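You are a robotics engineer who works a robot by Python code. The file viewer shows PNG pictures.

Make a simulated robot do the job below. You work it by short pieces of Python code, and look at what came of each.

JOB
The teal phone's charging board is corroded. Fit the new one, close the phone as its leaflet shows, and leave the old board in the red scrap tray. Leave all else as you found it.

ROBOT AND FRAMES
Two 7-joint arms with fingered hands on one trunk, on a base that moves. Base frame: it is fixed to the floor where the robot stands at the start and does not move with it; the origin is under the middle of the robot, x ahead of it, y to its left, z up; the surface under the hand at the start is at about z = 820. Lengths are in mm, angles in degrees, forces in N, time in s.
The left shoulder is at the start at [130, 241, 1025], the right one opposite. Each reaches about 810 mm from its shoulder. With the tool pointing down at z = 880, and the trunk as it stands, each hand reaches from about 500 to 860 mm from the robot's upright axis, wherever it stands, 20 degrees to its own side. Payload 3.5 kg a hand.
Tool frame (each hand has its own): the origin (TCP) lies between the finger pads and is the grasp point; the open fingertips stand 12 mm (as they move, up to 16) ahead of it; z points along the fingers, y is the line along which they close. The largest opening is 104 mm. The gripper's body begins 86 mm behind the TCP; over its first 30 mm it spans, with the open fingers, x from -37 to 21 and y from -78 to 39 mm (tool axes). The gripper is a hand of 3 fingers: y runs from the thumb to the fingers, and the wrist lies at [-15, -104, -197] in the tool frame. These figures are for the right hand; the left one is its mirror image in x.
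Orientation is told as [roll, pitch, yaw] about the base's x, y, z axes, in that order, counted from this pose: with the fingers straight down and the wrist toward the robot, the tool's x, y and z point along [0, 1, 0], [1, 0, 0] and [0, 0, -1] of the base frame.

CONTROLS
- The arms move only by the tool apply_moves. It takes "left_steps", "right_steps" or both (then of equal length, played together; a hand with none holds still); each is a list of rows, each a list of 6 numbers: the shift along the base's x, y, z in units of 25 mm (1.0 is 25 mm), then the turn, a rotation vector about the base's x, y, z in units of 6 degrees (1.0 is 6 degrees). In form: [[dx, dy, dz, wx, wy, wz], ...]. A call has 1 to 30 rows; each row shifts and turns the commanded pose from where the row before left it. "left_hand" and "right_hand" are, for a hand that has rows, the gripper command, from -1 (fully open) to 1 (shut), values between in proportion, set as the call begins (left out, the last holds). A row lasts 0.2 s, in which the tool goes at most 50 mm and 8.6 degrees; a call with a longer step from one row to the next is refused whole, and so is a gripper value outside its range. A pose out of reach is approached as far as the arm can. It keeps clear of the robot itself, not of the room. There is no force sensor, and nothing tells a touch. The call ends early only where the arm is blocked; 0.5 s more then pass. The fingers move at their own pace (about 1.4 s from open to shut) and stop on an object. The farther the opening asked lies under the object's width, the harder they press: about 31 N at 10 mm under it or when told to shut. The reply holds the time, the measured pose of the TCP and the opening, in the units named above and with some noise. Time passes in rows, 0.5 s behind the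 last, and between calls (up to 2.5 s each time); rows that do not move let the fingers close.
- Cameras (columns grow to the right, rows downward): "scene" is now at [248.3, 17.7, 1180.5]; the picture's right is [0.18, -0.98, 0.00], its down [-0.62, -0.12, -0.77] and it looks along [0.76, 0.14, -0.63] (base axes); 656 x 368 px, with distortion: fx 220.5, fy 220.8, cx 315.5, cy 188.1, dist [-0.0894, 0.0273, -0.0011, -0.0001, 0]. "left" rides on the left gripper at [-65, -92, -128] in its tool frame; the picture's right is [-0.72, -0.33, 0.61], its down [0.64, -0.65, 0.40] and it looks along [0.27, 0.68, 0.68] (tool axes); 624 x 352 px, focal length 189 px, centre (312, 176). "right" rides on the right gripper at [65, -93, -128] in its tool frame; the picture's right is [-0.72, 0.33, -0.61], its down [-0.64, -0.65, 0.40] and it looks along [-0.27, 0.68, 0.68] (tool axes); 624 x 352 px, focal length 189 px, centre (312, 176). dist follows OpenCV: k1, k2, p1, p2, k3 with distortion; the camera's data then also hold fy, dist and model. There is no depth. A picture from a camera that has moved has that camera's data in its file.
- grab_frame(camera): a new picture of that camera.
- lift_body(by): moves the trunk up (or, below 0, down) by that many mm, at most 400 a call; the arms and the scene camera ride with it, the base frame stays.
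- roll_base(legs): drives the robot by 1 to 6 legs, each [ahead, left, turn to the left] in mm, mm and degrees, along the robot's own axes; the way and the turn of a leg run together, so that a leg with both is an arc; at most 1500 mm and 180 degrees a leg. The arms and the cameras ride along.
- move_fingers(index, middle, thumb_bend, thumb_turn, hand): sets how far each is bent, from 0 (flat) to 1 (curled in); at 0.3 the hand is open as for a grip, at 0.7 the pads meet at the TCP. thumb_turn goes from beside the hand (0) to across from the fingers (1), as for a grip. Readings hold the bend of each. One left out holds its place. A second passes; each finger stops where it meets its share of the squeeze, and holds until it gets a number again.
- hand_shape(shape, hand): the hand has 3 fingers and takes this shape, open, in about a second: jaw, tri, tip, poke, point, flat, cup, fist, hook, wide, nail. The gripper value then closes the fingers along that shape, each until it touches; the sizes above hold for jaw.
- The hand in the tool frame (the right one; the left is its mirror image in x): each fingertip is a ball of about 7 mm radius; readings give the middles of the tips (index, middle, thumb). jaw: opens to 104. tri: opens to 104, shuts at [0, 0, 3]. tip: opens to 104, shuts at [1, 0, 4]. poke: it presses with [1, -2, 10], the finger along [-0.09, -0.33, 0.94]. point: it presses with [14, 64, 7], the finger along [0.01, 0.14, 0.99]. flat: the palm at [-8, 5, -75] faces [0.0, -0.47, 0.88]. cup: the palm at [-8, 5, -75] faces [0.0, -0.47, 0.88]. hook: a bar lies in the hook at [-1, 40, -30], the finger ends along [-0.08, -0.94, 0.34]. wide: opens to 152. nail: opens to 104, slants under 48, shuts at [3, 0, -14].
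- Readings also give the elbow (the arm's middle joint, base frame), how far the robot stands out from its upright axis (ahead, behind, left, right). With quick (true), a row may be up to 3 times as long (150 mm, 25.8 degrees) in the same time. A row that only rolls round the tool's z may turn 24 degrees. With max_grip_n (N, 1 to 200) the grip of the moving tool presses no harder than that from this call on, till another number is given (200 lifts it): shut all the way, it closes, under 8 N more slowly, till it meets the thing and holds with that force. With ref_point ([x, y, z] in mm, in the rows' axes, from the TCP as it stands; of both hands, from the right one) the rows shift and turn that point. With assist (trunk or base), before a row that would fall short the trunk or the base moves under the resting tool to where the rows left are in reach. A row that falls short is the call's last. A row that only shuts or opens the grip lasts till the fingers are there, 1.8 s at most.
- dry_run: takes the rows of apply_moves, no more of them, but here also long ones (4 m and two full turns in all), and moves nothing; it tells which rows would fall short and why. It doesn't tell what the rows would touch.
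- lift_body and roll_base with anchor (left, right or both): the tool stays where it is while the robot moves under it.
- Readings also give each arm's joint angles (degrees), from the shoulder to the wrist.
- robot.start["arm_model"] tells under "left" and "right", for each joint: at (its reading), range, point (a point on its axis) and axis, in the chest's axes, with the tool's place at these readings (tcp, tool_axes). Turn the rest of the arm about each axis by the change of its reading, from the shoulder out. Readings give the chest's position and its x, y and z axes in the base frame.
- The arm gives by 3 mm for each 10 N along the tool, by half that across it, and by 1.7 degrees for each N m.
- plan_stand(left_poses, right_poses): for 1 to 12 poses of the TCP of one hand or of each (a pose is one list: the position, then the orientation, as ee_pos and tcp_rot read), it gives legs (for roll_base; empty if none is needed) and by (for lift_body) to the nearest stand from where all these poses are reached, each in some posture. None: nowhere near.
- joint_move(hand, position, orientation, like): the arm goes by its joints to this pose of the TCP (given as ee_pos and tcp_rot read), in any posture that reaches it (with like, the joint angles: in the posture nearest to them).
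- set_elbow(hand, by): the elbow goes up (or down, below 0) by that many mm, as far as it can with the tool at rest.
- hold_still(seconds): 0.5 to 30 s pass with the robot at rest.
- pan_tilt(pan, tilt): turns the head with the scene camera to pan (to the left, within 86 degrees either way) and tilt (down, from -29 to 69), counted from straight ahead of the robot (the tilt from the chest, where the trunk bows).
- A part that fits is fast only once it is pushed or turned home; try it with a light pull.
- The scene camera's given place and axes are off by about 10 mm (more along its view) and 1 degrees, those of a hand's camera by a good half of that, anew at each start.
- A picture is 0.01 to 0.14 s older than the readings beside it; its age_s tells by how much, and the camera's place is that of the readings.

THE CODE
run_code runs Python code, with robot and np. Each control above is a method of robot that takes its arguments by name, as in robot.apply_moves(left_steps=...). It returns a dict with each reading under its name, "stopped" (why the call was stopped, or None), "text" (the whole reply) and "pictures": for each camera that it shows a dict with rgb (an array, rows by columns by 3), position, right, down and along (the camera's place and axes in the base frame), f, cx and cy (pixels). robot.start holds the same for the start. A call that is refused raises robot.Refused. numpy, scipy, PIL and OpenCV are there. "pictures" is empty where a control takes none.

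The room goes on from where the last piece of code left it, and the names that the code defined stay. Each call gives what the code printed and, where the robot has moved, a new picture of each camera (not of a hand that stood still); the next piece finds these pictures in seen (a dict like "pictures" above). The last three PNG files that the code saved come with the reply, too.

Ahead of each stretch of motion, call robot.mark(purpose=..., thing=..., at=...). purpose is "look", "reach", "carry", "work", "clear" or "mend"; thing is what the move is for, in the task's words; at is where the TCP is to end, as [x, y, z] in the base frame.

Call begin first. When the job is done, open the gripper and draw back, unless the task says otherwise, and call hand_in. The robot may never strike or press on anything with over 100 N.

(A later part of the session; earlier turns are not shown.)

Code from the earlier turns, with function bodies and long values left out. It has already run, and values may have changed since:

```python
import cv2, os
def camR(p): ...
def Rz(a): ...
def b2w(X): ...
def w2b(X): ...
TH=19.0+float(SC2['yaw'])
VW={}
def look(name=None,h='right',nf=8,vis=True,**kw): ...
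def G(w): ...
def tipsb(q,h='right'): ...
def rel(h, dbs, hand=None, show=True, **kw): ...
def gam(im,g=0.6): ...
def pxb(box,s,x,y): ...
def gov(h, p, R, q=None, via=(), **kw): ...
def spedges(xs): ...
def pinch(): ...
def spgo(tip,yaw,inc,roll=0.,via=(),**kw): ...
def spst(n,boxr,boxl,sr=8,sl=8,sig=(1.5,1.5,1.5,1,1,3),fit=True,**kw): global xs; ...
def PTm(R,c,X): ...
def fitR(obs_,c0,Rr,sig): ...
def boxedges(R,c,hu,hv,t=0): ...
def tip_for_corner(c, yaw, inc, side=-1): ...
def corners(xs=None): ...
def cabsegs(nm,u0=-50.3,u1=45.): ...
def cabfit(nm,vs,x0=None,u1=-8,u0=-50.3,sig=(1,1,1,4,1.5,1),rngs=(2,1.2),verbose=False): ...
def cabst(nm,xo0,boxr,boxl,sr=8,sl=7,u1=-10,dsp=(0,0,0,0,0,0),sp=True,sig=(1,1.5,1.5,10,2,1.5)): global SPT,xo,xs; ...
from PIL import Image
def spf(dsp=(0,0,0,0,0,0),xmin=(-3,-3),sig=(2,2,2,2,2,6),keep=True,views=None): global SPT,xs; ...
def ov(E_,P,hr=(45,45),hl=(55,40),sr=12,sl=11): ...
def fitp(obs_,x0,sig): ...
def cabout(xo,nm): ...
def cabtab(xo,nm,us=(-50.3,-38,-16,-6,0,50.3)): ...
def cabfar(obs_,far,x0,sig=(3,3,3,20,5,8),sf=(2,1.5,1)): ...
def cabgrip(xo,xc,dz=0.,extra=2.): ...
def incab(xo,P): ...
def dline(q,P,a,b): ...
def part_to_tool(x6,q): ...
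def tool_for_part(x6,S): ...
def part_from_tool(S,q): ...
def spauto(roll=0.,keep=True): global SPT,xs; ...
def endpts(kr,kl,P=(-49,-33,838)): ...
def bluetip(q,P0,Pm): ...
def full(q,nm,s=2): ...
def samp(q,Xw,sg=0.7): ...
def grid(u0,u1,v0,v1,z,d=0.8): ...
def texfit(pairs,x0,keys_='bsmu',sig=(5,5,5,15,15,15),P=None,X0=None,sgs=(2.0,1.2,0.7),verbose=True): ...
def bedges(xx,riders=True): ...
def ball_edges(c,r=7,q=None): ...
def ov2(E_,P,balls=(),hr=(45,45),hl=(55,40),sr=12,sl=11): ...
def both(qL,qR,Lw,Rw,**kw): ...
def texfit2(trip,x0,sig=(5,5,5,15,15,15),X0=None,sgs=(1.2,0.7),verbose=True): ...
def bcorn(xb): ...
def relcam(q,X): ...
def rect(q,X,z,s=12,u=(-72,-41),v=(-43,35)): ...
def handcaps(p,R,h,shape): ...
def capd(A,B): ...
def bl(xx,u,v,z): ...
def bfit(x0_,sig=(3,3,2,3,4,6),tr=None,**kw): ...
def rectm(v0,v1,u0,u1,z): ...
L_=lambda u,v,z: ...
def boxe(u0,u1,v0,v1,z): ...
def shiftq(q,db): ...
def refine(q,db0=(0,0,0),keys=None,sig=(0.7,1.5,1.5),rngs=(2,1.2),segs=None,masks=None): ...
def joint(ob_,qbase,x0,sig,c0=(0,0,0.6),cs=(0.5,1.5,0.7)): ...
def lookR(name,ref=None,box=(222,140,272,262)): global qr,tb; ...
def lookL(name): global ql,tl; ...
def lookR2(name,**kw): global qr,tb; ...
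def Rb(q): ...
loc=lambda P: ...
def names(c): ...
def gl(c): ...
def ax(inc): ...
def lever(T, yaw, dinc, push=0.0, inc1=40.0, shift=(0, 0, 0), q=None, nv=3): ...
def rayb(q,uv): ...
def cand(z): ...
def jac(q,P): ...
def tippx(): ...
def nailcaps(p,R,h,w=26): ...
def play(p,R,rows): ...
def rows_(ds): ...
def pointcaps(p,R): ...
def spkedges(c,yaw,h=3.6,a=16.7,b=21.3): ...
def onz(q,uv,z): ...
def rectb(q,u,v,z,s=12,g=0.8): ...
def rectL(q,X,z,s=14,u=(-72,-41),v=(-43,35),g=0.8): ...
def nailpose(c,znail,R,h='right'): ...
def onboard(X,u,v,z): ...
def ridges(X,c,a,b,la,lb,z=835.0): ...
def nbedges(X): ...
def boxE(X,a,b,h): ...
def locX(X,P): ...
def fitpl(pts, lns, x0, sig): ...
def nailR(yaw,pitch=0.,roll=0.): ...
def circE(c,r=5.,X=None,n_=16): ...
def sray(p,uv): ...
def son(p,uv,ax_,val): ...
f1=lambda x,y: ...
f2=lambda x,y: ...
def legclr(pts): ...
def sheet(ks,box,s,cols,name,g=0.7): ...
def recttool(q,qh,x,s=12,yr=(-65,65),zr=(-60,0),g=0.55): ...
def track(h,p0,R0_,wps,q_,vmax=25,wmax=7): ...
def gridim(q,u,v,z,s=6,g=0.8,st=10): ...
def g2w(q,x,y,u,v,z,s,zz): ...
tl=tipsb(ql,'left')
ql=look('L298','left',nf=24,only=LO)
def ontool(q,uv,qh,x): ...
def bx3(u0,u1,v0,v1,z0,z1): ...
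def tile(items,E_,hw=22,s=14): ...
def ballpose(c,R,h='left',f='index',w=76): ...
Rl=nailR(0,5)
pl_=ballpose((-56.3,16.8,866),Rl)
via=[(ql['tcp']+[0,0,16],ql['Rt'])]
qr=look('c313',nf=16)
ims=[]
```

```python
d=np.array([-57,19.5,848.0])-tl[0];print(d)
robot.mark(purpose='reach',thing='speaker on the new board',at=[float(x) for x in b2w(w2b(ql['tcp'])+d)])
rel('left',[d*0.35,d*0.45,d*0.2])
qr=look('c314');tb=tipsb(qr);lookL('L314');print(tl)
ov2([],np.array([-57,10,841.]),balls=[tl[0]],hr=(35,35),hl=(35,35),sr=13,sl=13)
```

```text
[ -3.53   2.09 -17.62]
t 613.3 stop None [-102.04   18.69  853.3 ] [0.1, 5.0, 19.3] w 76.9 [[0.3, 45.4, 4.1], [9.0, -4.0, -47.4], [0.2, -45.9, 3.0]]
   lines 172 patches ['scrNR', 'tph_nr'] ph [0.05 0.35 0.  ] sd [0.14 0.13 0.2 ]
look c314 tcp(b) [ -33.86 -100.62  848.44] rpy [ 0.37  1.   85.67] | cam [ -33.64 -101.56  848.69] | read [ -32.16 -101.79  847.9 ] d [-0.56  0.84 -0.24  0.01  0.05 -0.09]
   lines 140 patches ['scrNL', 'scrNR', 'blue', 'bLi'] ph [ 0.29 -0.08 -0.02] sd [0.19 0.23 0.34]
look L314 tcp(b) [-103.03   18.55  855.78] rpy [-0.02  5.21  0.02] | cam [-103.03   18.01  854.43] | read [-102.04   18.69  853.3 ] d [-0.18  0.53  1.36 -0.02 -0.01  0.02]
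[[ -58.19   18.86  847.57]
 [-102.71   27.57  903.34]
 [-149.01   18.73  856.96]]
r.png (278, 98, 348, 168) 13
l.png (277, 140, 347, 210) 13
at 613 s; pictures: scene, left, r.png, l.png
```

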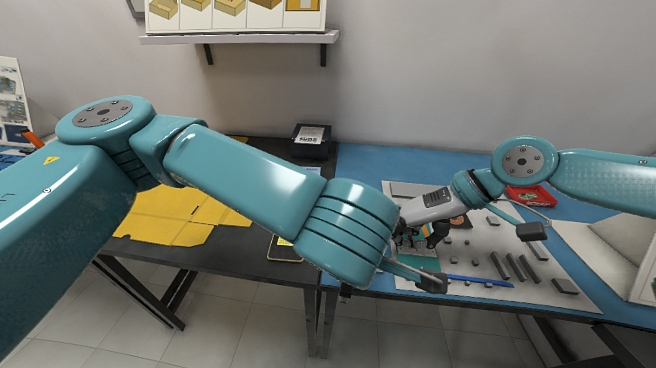

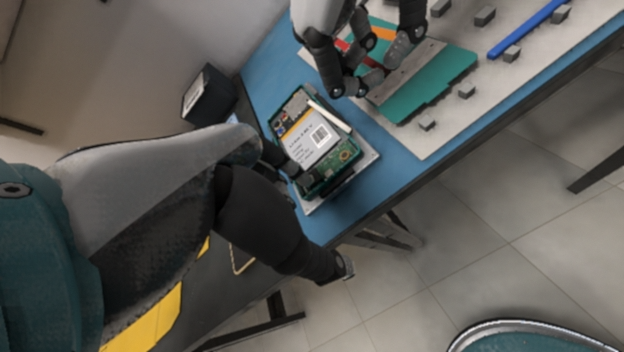

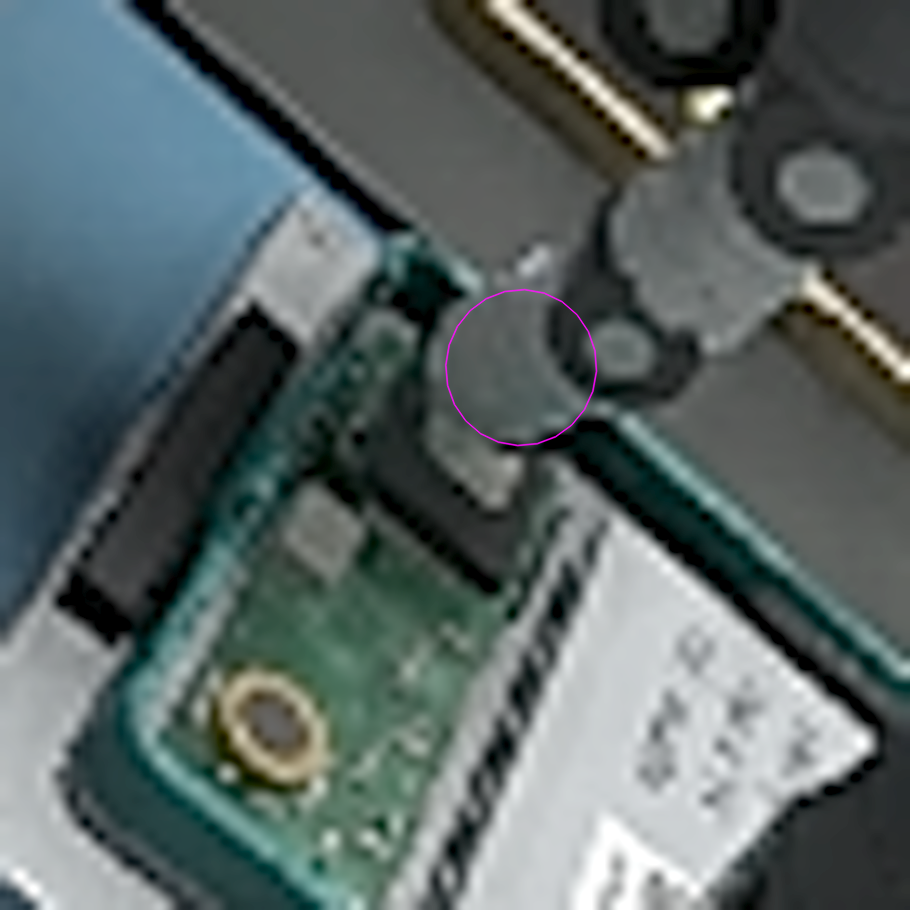

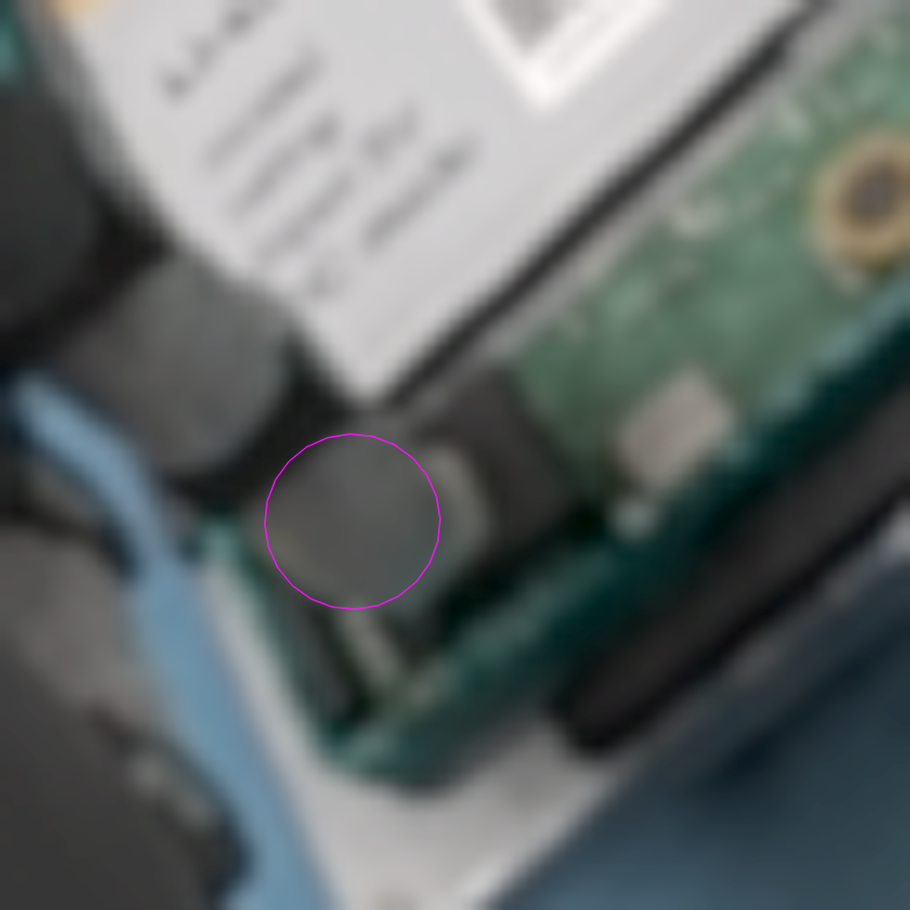

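```python
robot.mark(purpose='work',thing='speaker on the new board',at=[float(x) for x in b2w(w2b(ql['tcp'])+[3,3.8,-4.8])])
rel('left',[(1.6,0,-1.6),(0,0,-2.0),(0,0,0),(0.4,1,-0.3),(0.4,1,-0.3),(0.3,1,-0.3),(0.2,0.8,-0.3),(0,0,0)])
qr=look('c315');tb=tipsb(qr);lookL('L315');print(tl)
ov2([],np.array([-57,10,841.]),balls=[tl[0]],hr=(35,35),hl=(35,35),sr=13,sl=13)
ims=[]
for k,z in [('c314',837.1),('L314',837.1),('c315',837.1),('L315',837.1)]:
    im=gridim(VW[k],(-73,-39),(-12,28),z,s=16,g=0.55,st=5);cv2.putText(im,k,(30,45),0,0.7,(255,255,0),2);ims.append(im)
Image.fromarray(np.vstack([np.hstack(ims[i:i+2]) for i in range(0,4,2)])).save('a.png')
```

```text
t 615.2 stop None [-99.32  23.14 850.1 ] [0.1, 4.7, 18.9] w 77.8 [[0.3, 45.4, 4.1], [9.0, -4.0, -47.4], [0.2, -45.9, 3.0]]
   lines 173 patches ['scrNR', 'tph_nr'] ph [0.05 0.35 0.  ] sd [0.14 0.14 0.21]
look c315 tcp(b) [ -34.17 -100.73  848.46] rpy [ 0.36  0.99 85.67] | cam [ -33.96 -101.63  848.82] | read [ -32.51 -101.88  848.  ] d [-0.52  0.82 -0.34  0.01  0.05 -0.09]
   lines 143 patches ['scrNL', 'scrNR', 'bLi'] ph [0.32 0.09 0.01] sd [0.18 0.23 0.32]
look L315 tcp(b) [-98.61  22.74 853.29] rpy [-0.05  4.74 -0.4 ] | cam [-98.07  21.56 851.96] | read [-99.32  23.14 850.1 ] d [-0.91  0.95  1.34 -0.01 -0.01  0.  ]
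[[ -53.7    22.72  845.46]
 [ -98.62   31.79  900.86]
 [-144.6    23.26  854.1 ]]
r.png (278, 98, 348, 168) 13
l.png (281, 140, 351, 210) 13
at 615 s; pictures: scene, left, r.png, l.png, a.png
```

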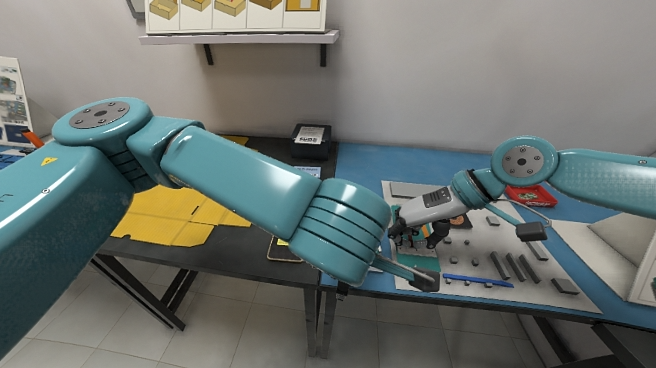

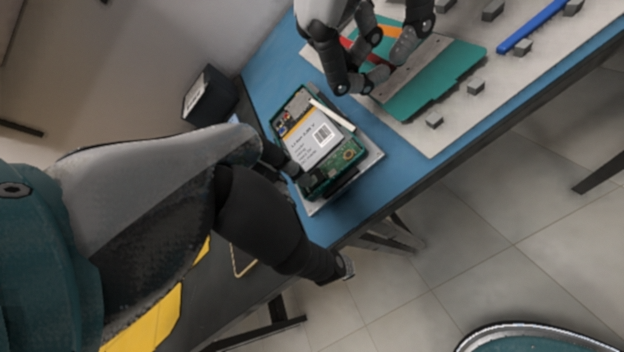

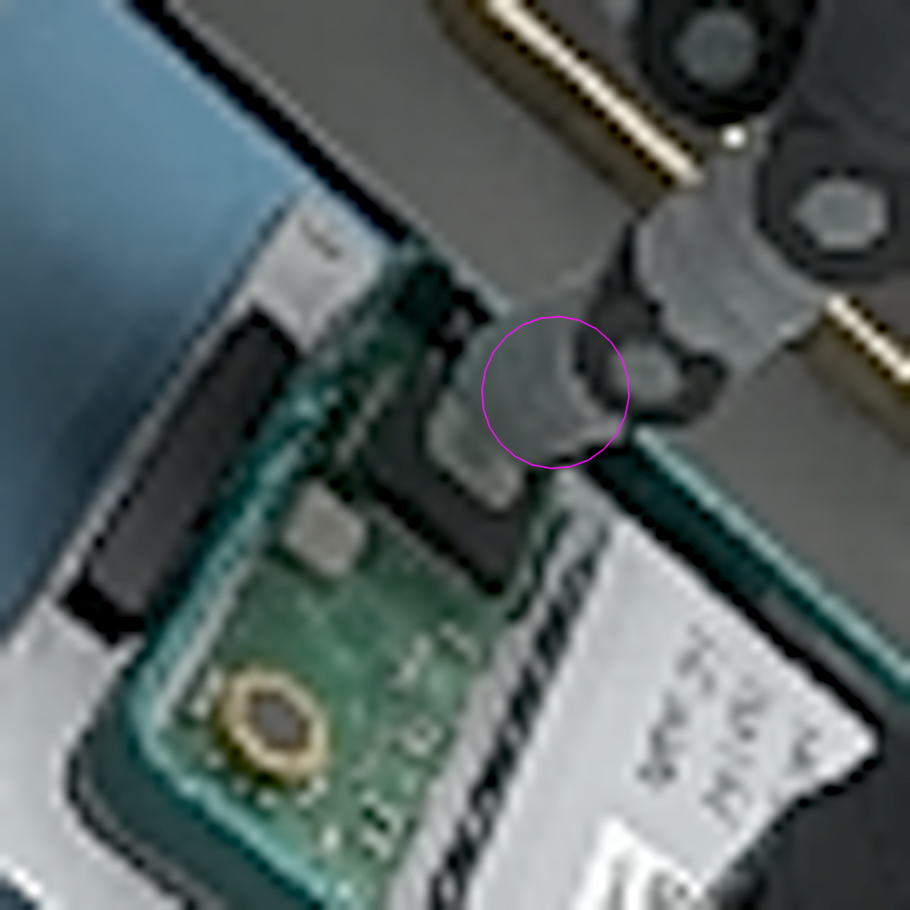

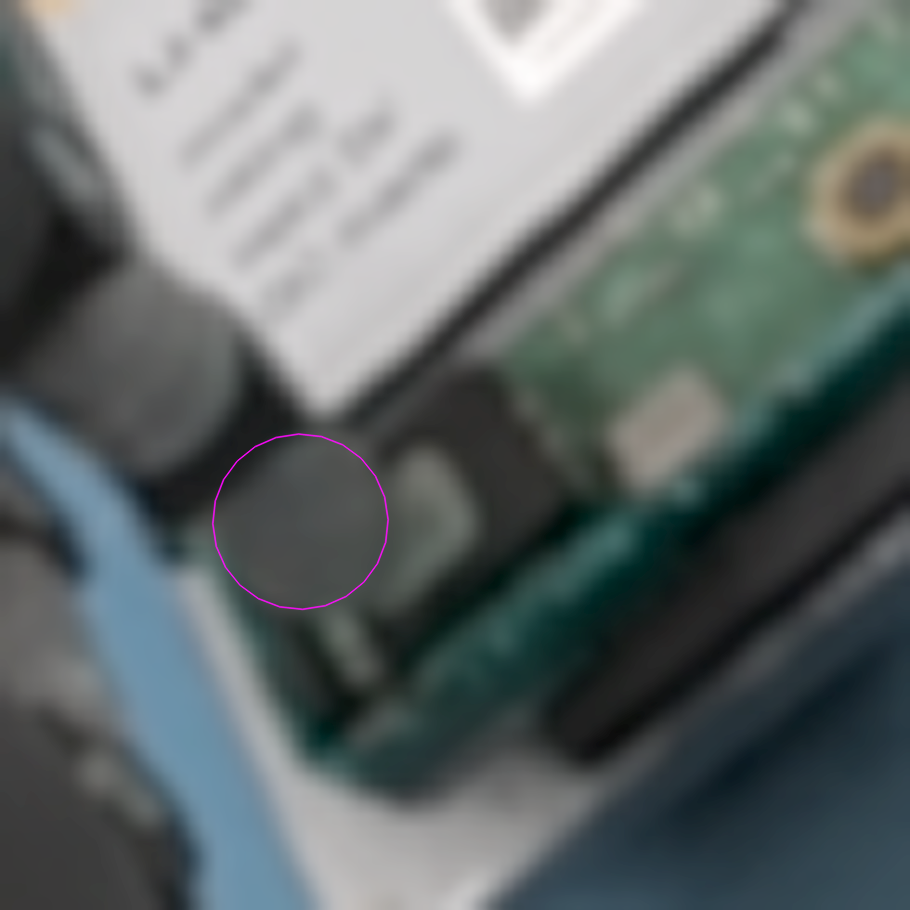

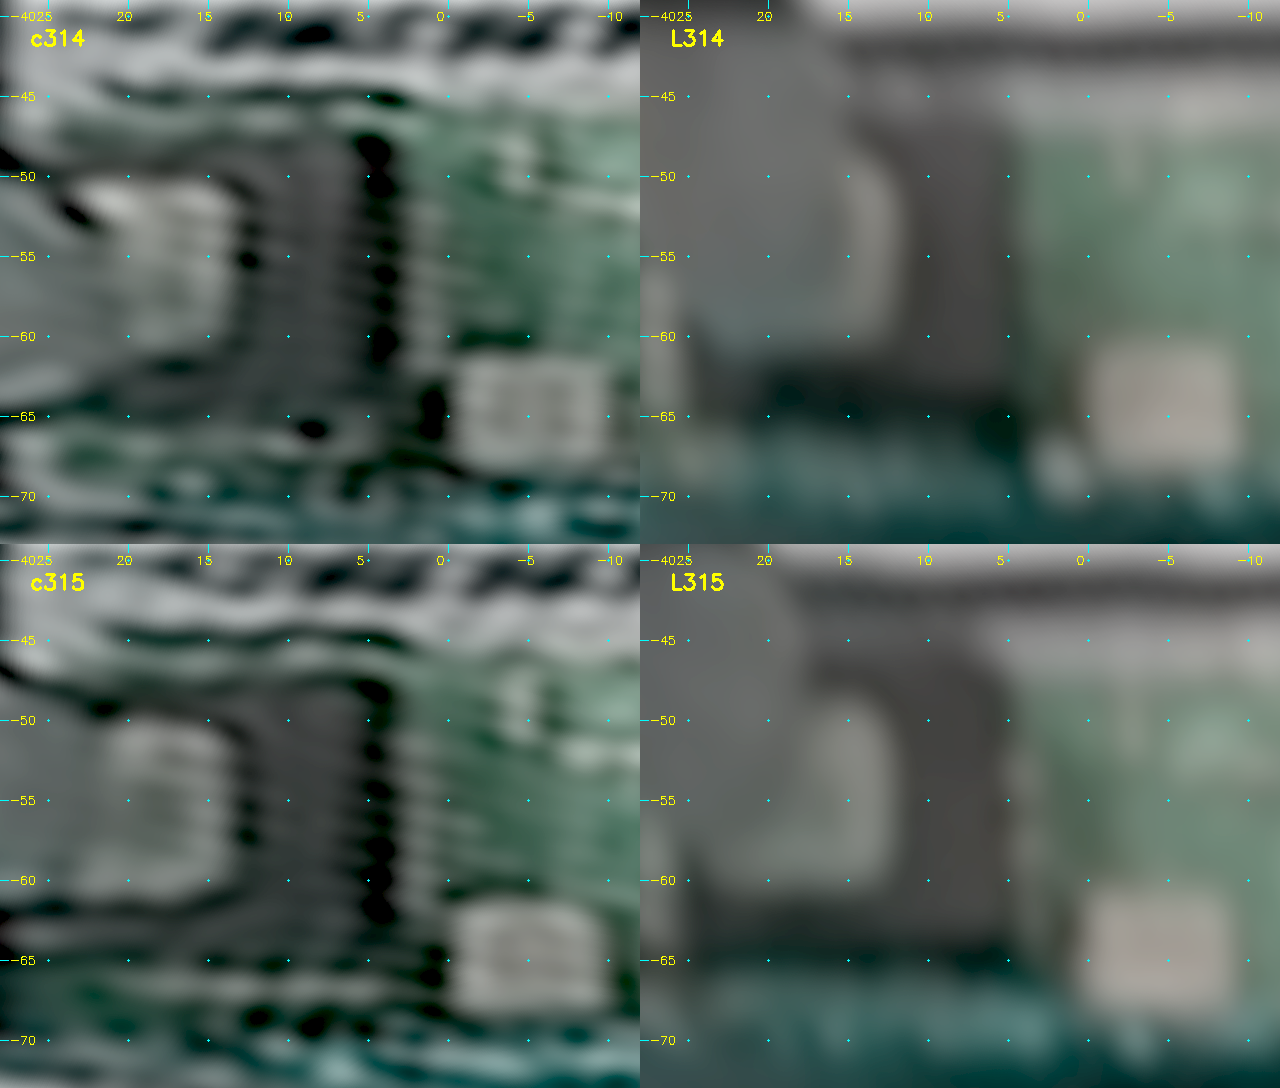

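```python
ks=[k for k in VW if k[0]=='c' and k[1:].isdigit() and 266<=int(k[1:])<=305]
ims=[]
for k in ks:
    q=VW[k];im=cv2.resize(gam(np.clip(q['rgb'],0,255).astype(np.uint8),0.8)[70:310,170:450],(280,240));cv2.putText(im,k,(2,14),0,0.5,(255,255,0),1);ims.append(im)
while len(ims)%6: ims.append(np.zeros_like(ims[0]))
Image.fromarray(np.vstack([np.hstack(ims[i:i+6]) for i in range(0,len(ims),6)])).save('a.png')
```

```text
at 615 s; pictures: a.png
```

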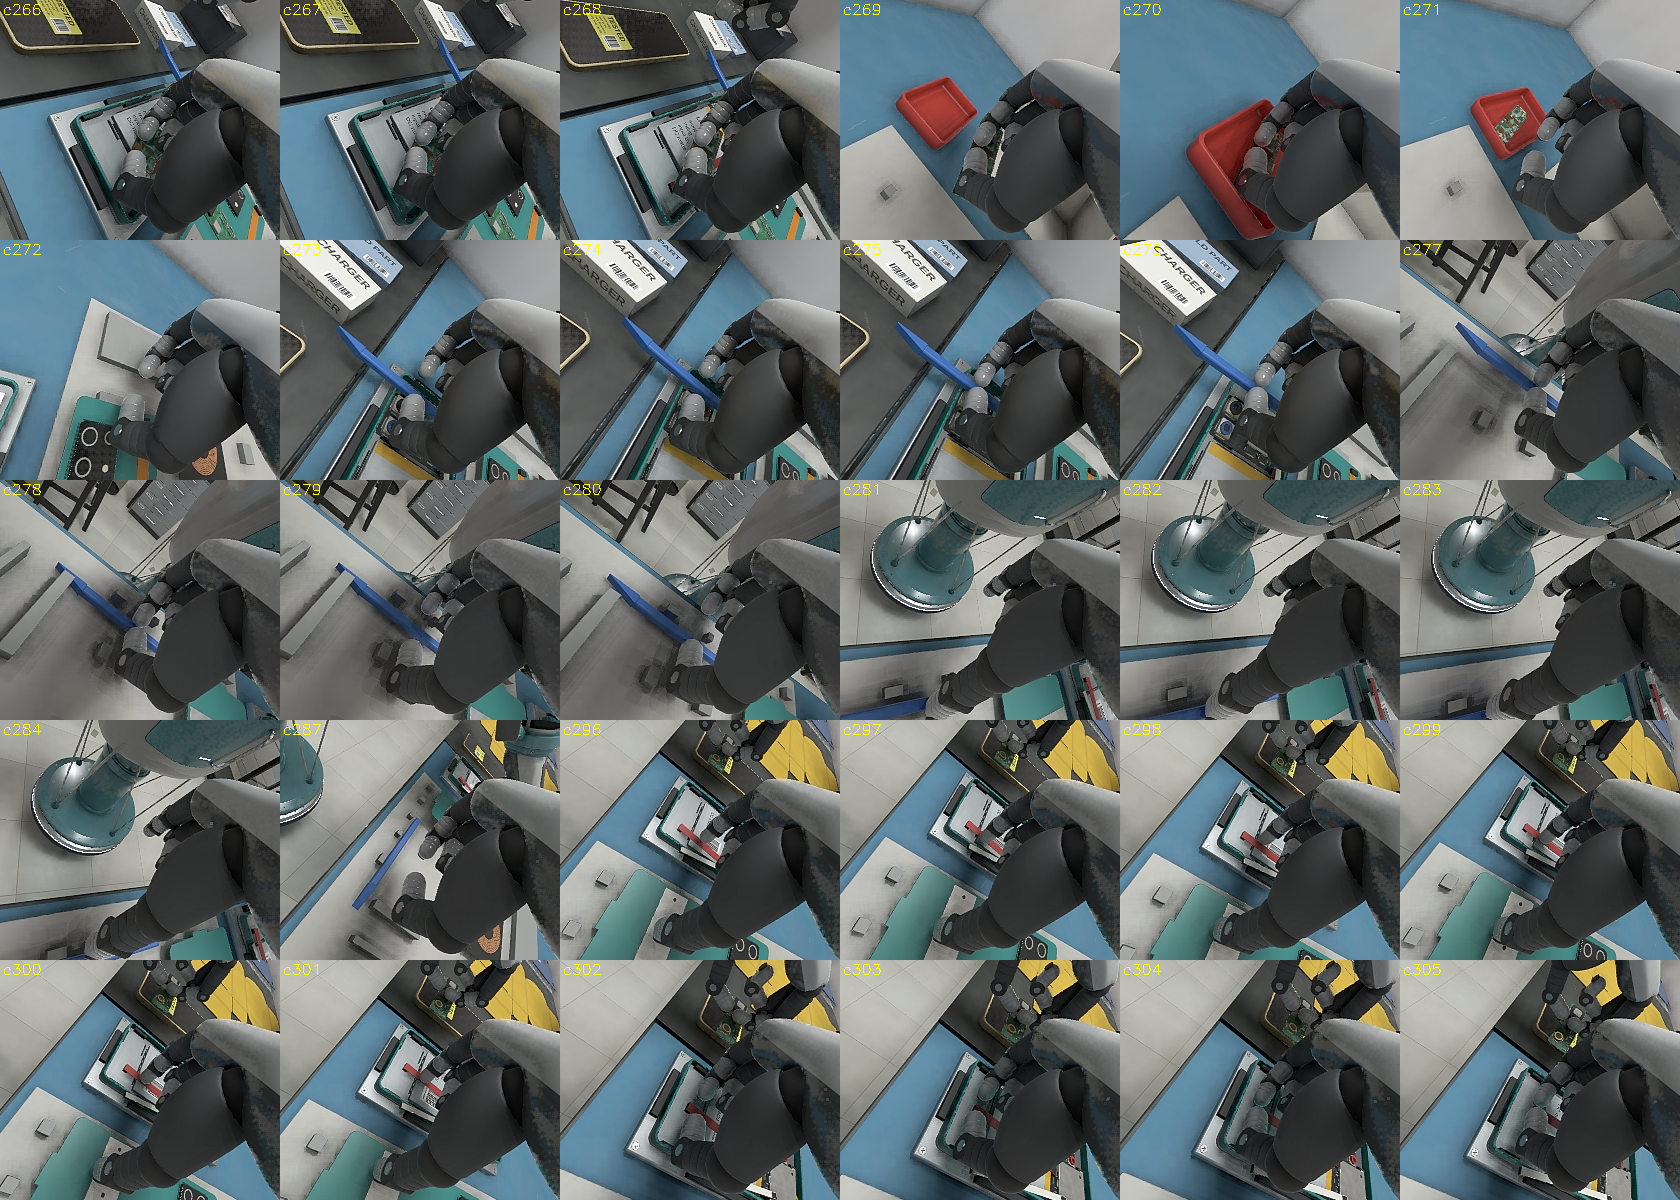

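```python
robot.mark(purpose='work',thing='speaker on the new board',at=[float(x) for x in b2w(w2b(ql['tcp'])+[-0.8,2.4,-2.6])])
rel('left',[(-0.4,0,-1.3),(-0.4,0,-1.3),(0,0,0),(0,0.8,0),(0,0.8,0),(0,0.8,0),(0,0,0)])
qr=look('c316');tb=tipsb(qr);lookL('L316');print(tl)
ov2([],np.array([-57,10,841.]),balls=[tl[0]],hr=(35,35),hl=(35,35),sr=13,sl=13)
ims=[]
for k,z in [('c315',837.1),('L315',837.1),('c316',837.1),('L316',837.1)]:
    im=gridim(VW[k],(-73,-39),(-12,28),z,s=16,g=0.55,st=5);cv2.putText(im,k,(30,45),0,0.7,(255,255,0),2);ims.append(im)
Image.fromarray(np.vstack([np.hstack(ims[i:i+2]) for i in range(0,4,2)])).save('a.png')
```

```text
t 617.1 stop None [-100.26   23.79  851.7 ] [-0.2, 4.2, 18.9] w 78.0 [[0.1, 47.4, 4.2], [9.0, -4.0, -47.4], [0.2, -45.9, 3.0]]
   lines 174 patches ['scrNR', 'tph_nr'] ph [0.05 0.35 0.  ] sd [0.14 0.14 0.21]
look c316 tcp(b) [ -34.21 -100.84  848.68] rpy [ 0.34  0.99 85.67] | cam [ -33.97 -101.81  848.96] | read [ -32.45 -102.01  848.2 ] d [-0.57  0.88 -0.26  0.    0.05 -0.08]
   lines 142 patches ['scrNL', 'scrNR', 'blue', 'bLi'] ph [0.34 0.09 0.01] sd [0.19 0.23 0.33]
look L316 tcp(b) [-101.1    23.94  852.48] rpy [-0.18  4.23 -0.43] | cam [-102.38   24.38  851.45] | read [-100.26   23.79  851.7 ] d [ 1.28  0.07  1.03 -0.01 -0.01 -0.04]
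[[ -54.14   23.67  844.8 ]
 [-101.53   33.09  900.02]
 [-147.1    24.48  852.87]]
r.png (278, 98, 348, 168) 13
l.png (280, 137, 350, 207) 13
at 617 s; pictures: scene, r.png, l.png, a.png
```

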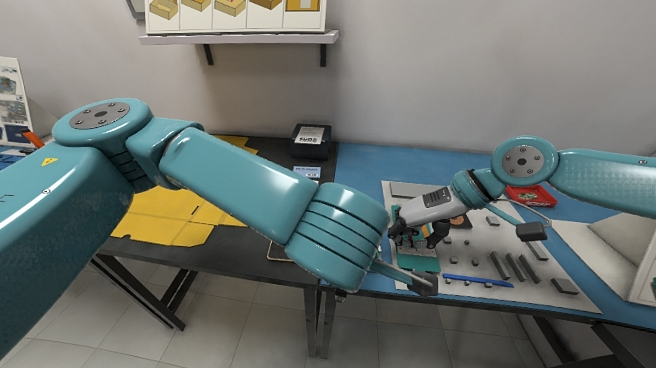

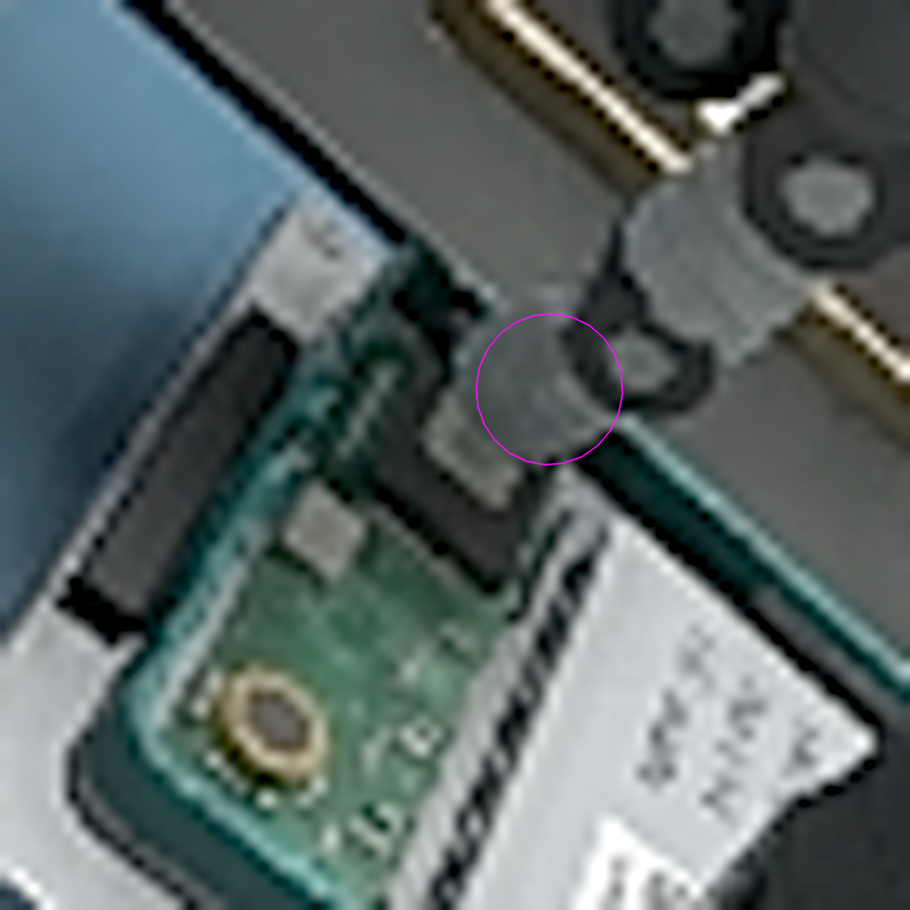

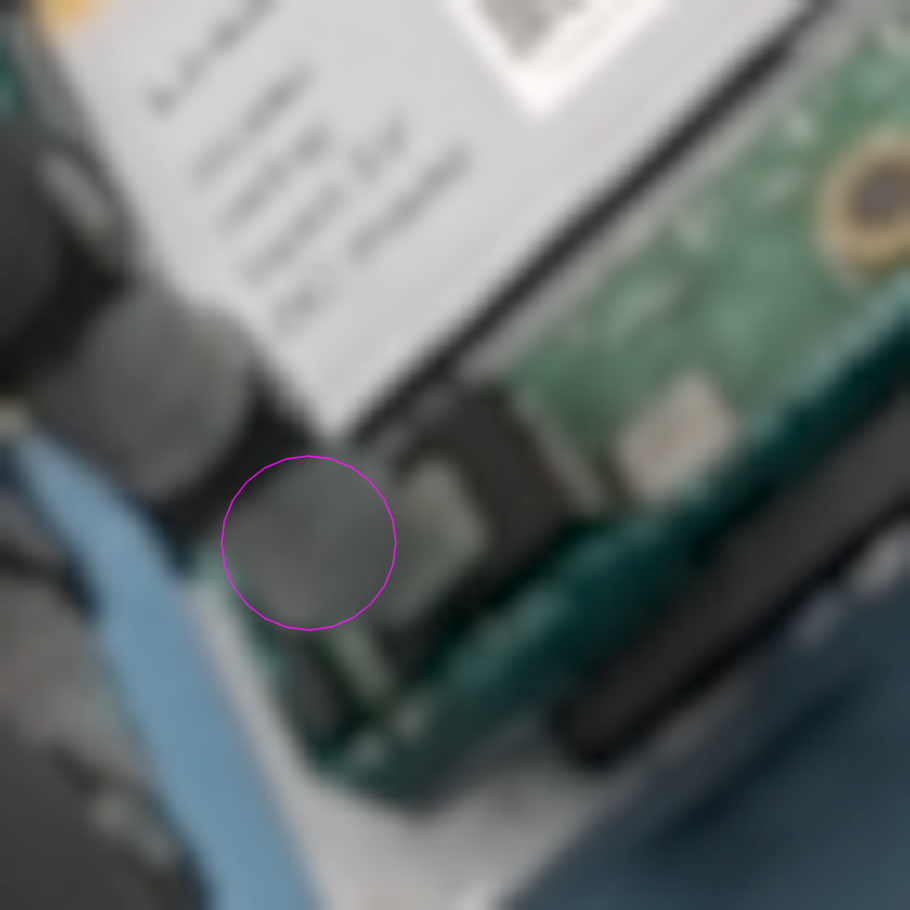

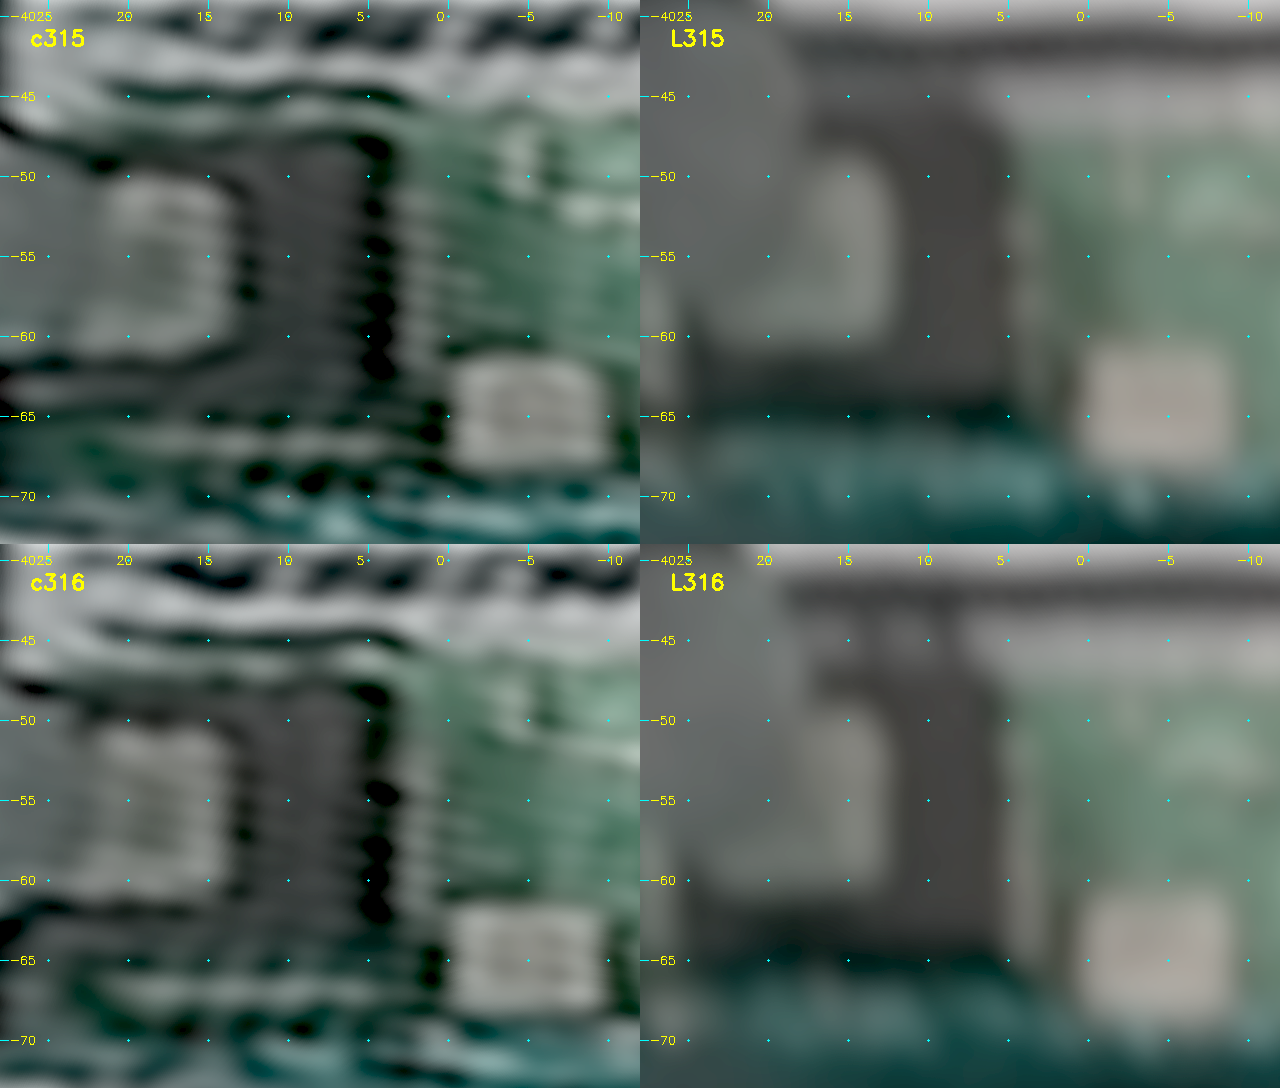

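```python
robot.mark(purpose='work',thing='speaker on the new board',at=[float(x) for x in b2w(w2b(ql['tcp'])+[0,1.5,-2.0])])
rel('left',[(0,0.5,-0.7),(0,0.5,-0.7),(0,0.5,-0.6),(0,0,0)])
qr=look('c317');tb=tipsb(qr);lookL('L317');print(tl)
ims=[]
for k,z in [('c316',837.1),('L316',837.1),('c317',837.1),('L317',837.1)]:
    im=gridim(VW[k],(-73,-39),(-12,28),z,s=16,g=0.55,st=5);cv2.putText(im,k,(30,45),0,0.7,(255,255,0),2);ims.append(im)
Image.fromarray(np.vstack([np.hstack(ims[i:i+2]) for i in range(0,4,2)])).save('a.png')
def prof(k,u0,u1,v0,v1,z):
    im=rectb(VW[k],(u0,u1),(v0,v1),z,10,1.0).astype(float).mean((0,2));return np.arange(v1,v0,-0.1)[:len(im)],im
def edgev(k,u0,u1,v0,v1,z):
    vv,p=prof(k,u0,u1,v0,v1,z);g=np.abs(np.gradient(p));i=g.argmax();return round(vv[i],2)
for k in ['c144','L141','c182','L182','c313','L313','c314','L314','c315','L315','c316','L316','c317','L317']:
    print(k,edgev(k,-59,-52,10,15.5,837.1),edgev(k,-66.5,-62.5,-2.5,2,836.7),edgev(k,-66.5,-62.5,-11,-7,836.7))
```

```text
t 618.0 stop None [-100.18   25.24  849.4 ] [-0.3, 3.9, 18.8] w 78.6 [[0.0, 45.1, 3.9], [9.0, -4.0, -47.4], [0.2, -45.9, 3.0]]
   lines 170 patches ['scrNR', 'tph_nr'] ph [0.05 0.35 0.  ] sd [0.14 0.14 0.21]
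look c317 tcp(b) [ -34.28 -100.92  848.67] rpy [ 0.34  0.99 85.66] | cam [ -34.1  -101.87  848.96] | read [ -32.57 -102.07  848.2 ] d [-0.52  0.88 -0.26  0.    0.05 -0.09]
   lines 146 patches ['scrNL', 'scrNR', 'blue', 'bLi'] ph [0.3  0.08 0.  ] sd [0.17 0.22 0.27]
look L317 tcp(b) [-100.26   25.59  852.32] rpy [-0.31  4.05 -0.55] | cam [-100.38   24.5   851.37] | read [-100.18   25.24  849.4 ] d [-0.24  1.06  0.95 -0.01 -0.01  0.03]
[[ -55.55   25.14  845.25]
 [-100.82   34.85  899.83]
 [-146.25   26.22  852.56]]
c144 14.0 0.2 -10.0
L141 13.4 2.0 -10.9
c182 13.2 -1.0 -10.9
L182 12.9 1.8 -8.8
c313 13.8 -0.2 -9.2
L313 11.5 -0.2 -9.4
c314 13.9 -0.1 -9.3
L314 12.1 -0.2 -9.1
c315 13.8 -0.1 -9.0
L315 12.5 0.3 -8.7
c316 14.2 -0.0 -8.9
L316 12.7 0.6 -8.7
c317 14.1 0.2 -8.4
L317 13.5 0.7 -8.5
at 618 s; pictures: scene, a.png
```

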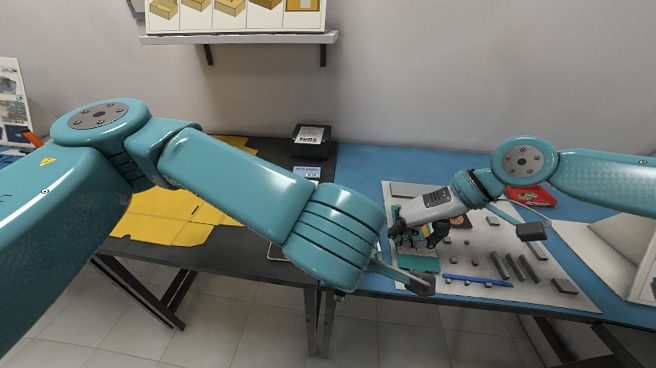

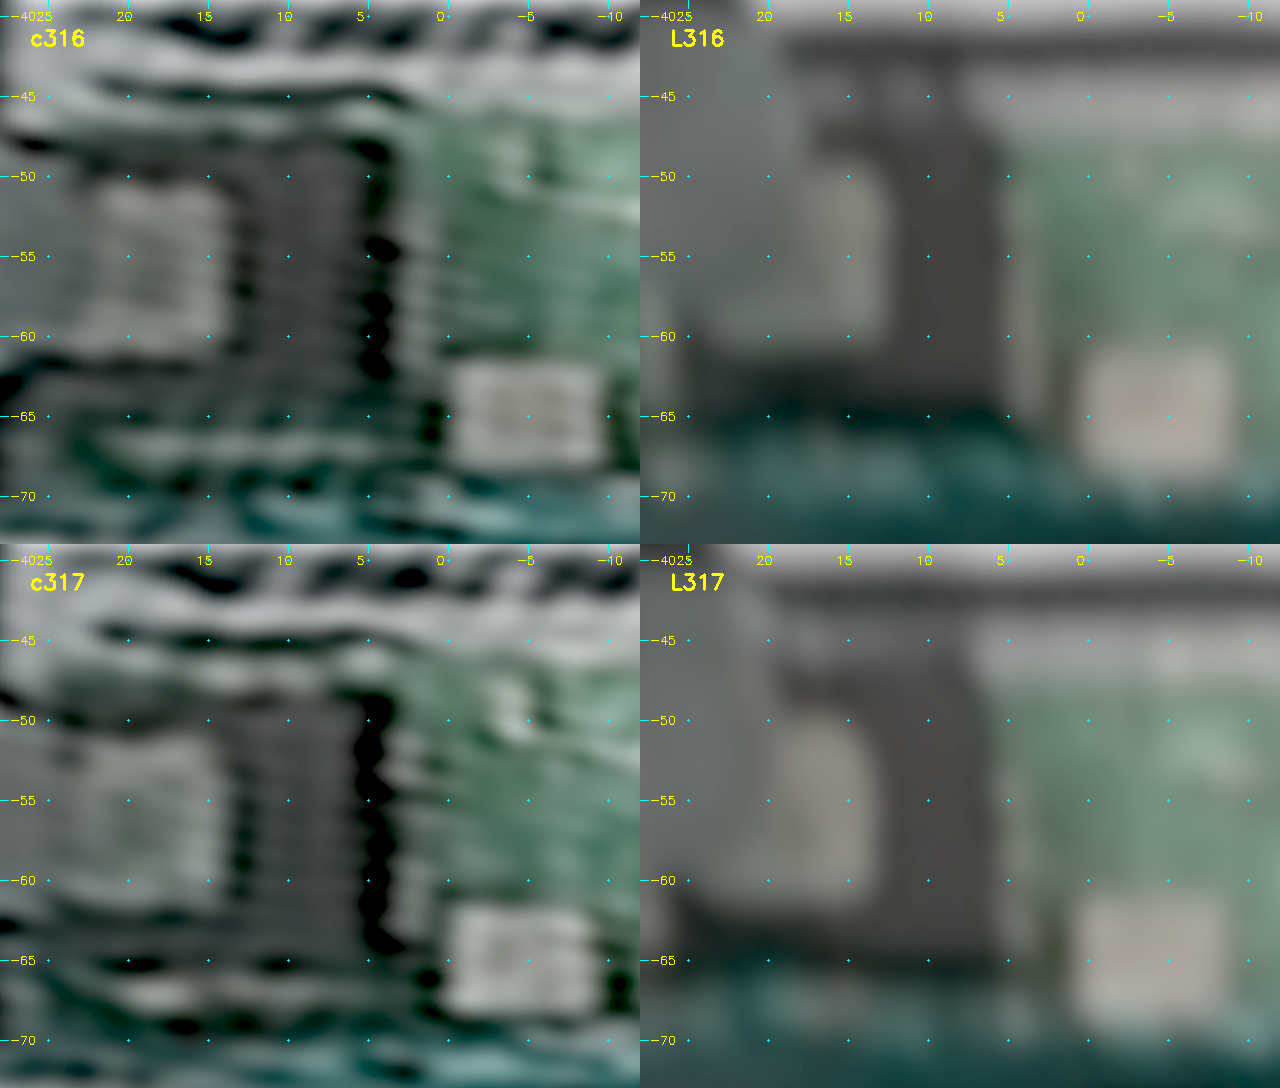

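```python
def onv(q,uv,v0):
    d=camR(q)@np.array([(uv[0]-q['cx'])/q['f'],(uv[1]-q['cy'])/q['f'],1]);o=w2b(q['position']);d=Rz(-TH)@d;return o+d*(v0-o[1])/d[1]
bb=(278,98,348,168);q1=VW['c316'];q2=VW['L316']
for xy in [(640,362),(825,197),(698,20)]:
    P=onv(q1,pxb(bb,13,*xy),15.5);print(P,q2['Rt'].T@(b2w(P)-q2['tcp']))
def opencaps(p,R,h):
    sx=1 if h=='right' else -1
    C=[((0,44,4),(1,56,-5),9),((1,56,-5),(4,70,-32),11),((4,70,-32),(6,25,-80),11),((-9,-4,-47),(-11,35,-40),9),((-11,35,-40),(-14,25,-80),11),
       ((0,-46,3),(0,-62,-15),10),((0,-62,-15),(0,-45,-95),18),((-8,10,-95),(-8,-50,-110),30),((-8,-50,-110),(-15,-104,-197),42),((65,-93,-128),(70,-105,-140),28),((65,-100,-140),(0,-95,-180),14)]
    return [(p+R@(np.array(a)*[sx,1,1]),p+R@(np.array(b)*[sx,1,1]),r) for a,b,r in C]
Rc=nailcaps(qr['tcp'],qr['Rt'],'right',5)
for c in [(-56.3,16.8,845),(-55.5,-4,841.5),(-61,-28,845)]:
    print(c,capd(opencaps(ballpose(c,nailR(0,5)),nailR(0,5),'left'),Rc))
Image.fromarray(np.vstack([gam(np.clip(qr['rgb'],0,255).astype(np.uint8),0.7),gam(np.clip(ql['rgb'],0,255).astype(np.uint8),0.7)])).resize((1248,1408),Image.LANCZOS).save('a.png')
```

```text
[-52.14  15.5  858.74] [-8.1  48.43 -9.83]
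[-52.    15.5  882.12] [ -8.17  46.85 -33.16]
[-69.65  15.5  885.29] [ -8.31  29.01 -35.02]
(-56.3, 16.8, 845) (np.float64(50.0), 2, 1)
(-55.5, -4, 841.5) (np.float64(29.5), 2, 2)
(-61, -28, 845) (np.float64(6.7), 2, 1)
at 618 s; pictures: a.png
```

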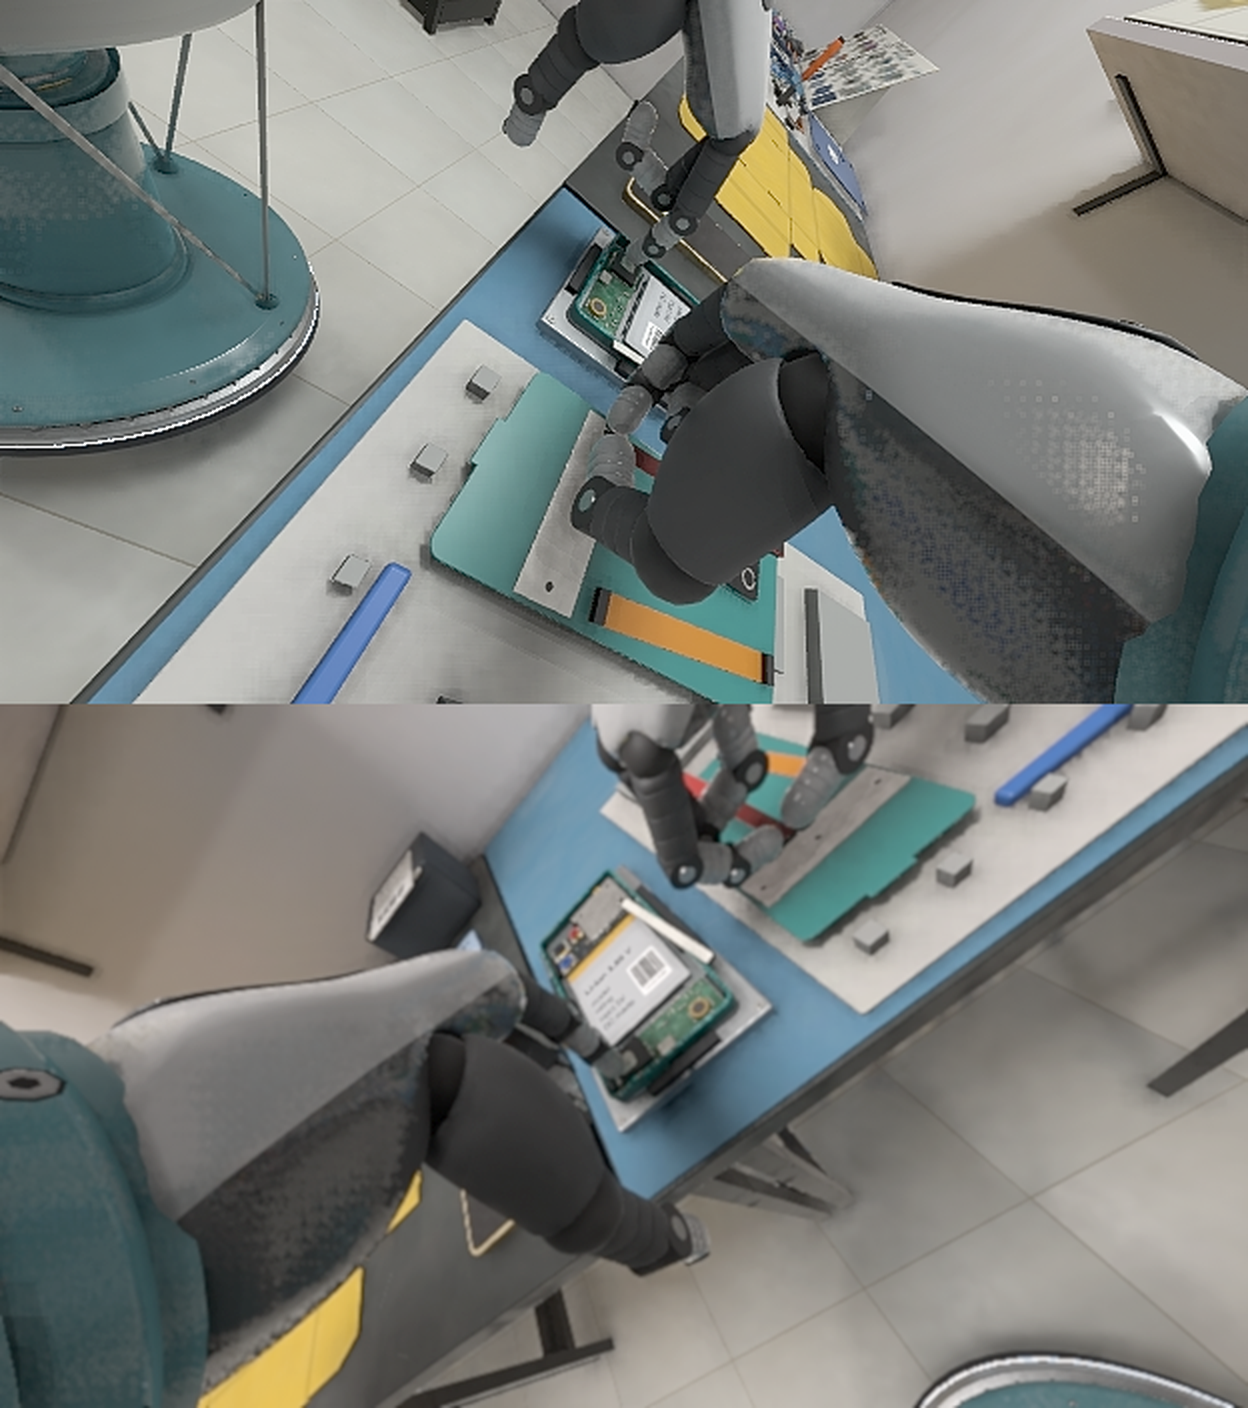

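```python
robot.mark(purpose='work',thing='new charging board',at=[float(x) for x in b2w(w2b(ql['tcp'])+[1,-31,-4])])
rel('left',[(0,0,6),(0,-3,6),(1,-12,1),(1,-12,-1),(0,-4.3,-4),(0,0,-4),(0,0,-3),(0,0,-3),(0,0,-2),(0,0,0)])
qr=look('c318');tb=tipsb(qr);lookL('L318');print(tl)
ov2([],np.array([-57,-5,838.]),balls=[tl[0]],hr=(45,40),hl=(45,40),sr=11,sl=11)
for k in ['c317','L317','c318','L318']:
    print(k,edgev(k,-59,-52,10,15.5,837.1),edgev(k,-59,-52,23,27,837.1),edgev(k,-66.5,-62.5,-2.5,2,836.7),edgev(k,-66.5,-62.5,-11,-7,836.7))
```

```text
t 620.5 stop None [-98.8   -4.79 845.6 ] [-0.1, 3.9, 19.2] w 74.7 [[-0.2, 43.9, 3.1], [9.0, -4.0, -47.4], [0.2, -45.9, 3.0]]
   lines 171 patches ['scrNR'] ph [0.05 0.35 0.  ] sd [0.14 0.15 0.21]
look c318 tcp(b) [ -34.48 -100.63  848.64] rpy [ 0.39  1.07 85.63] | cam [ -34.54 -101.82  847.94] | read [ -32.28 -103.65  848.8 ] d [-0.31  1.13  0.7   0.02  0.03 -0.03]
   lines 137 patches ['scrNR'] ph [0.05 0.35 0.  ] sd [0.23 0.21 0.47]
look L318 tcp(b) [-99.09  -3.83 848.49] rpy [-0.07  3.84 -0.07] | cam [-99.24  -4.25 846.82] | read [-98.8   -4.79 845.6 ] d [ 0.01  0.42  1.66 -0.   -0.01  0.03]
[[ -55.49   -4.08  842.45]
 [ -99.89    5.23  896.04]
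 [-145.09   -3.58  848.57]]
r.png (263, 102, 353, 182) 11
l.png (262, 141, 352, 221) 11
c317 14.1 23.1 0.2 -8.4
L317 13.5 26.5 0.7 -8.5
c318 14.5 25.7 0.1 -8.2
L318 13.6 26.6 0.3 -10.2
at 620 s; pictures: scene, left, r.png, l.png
```

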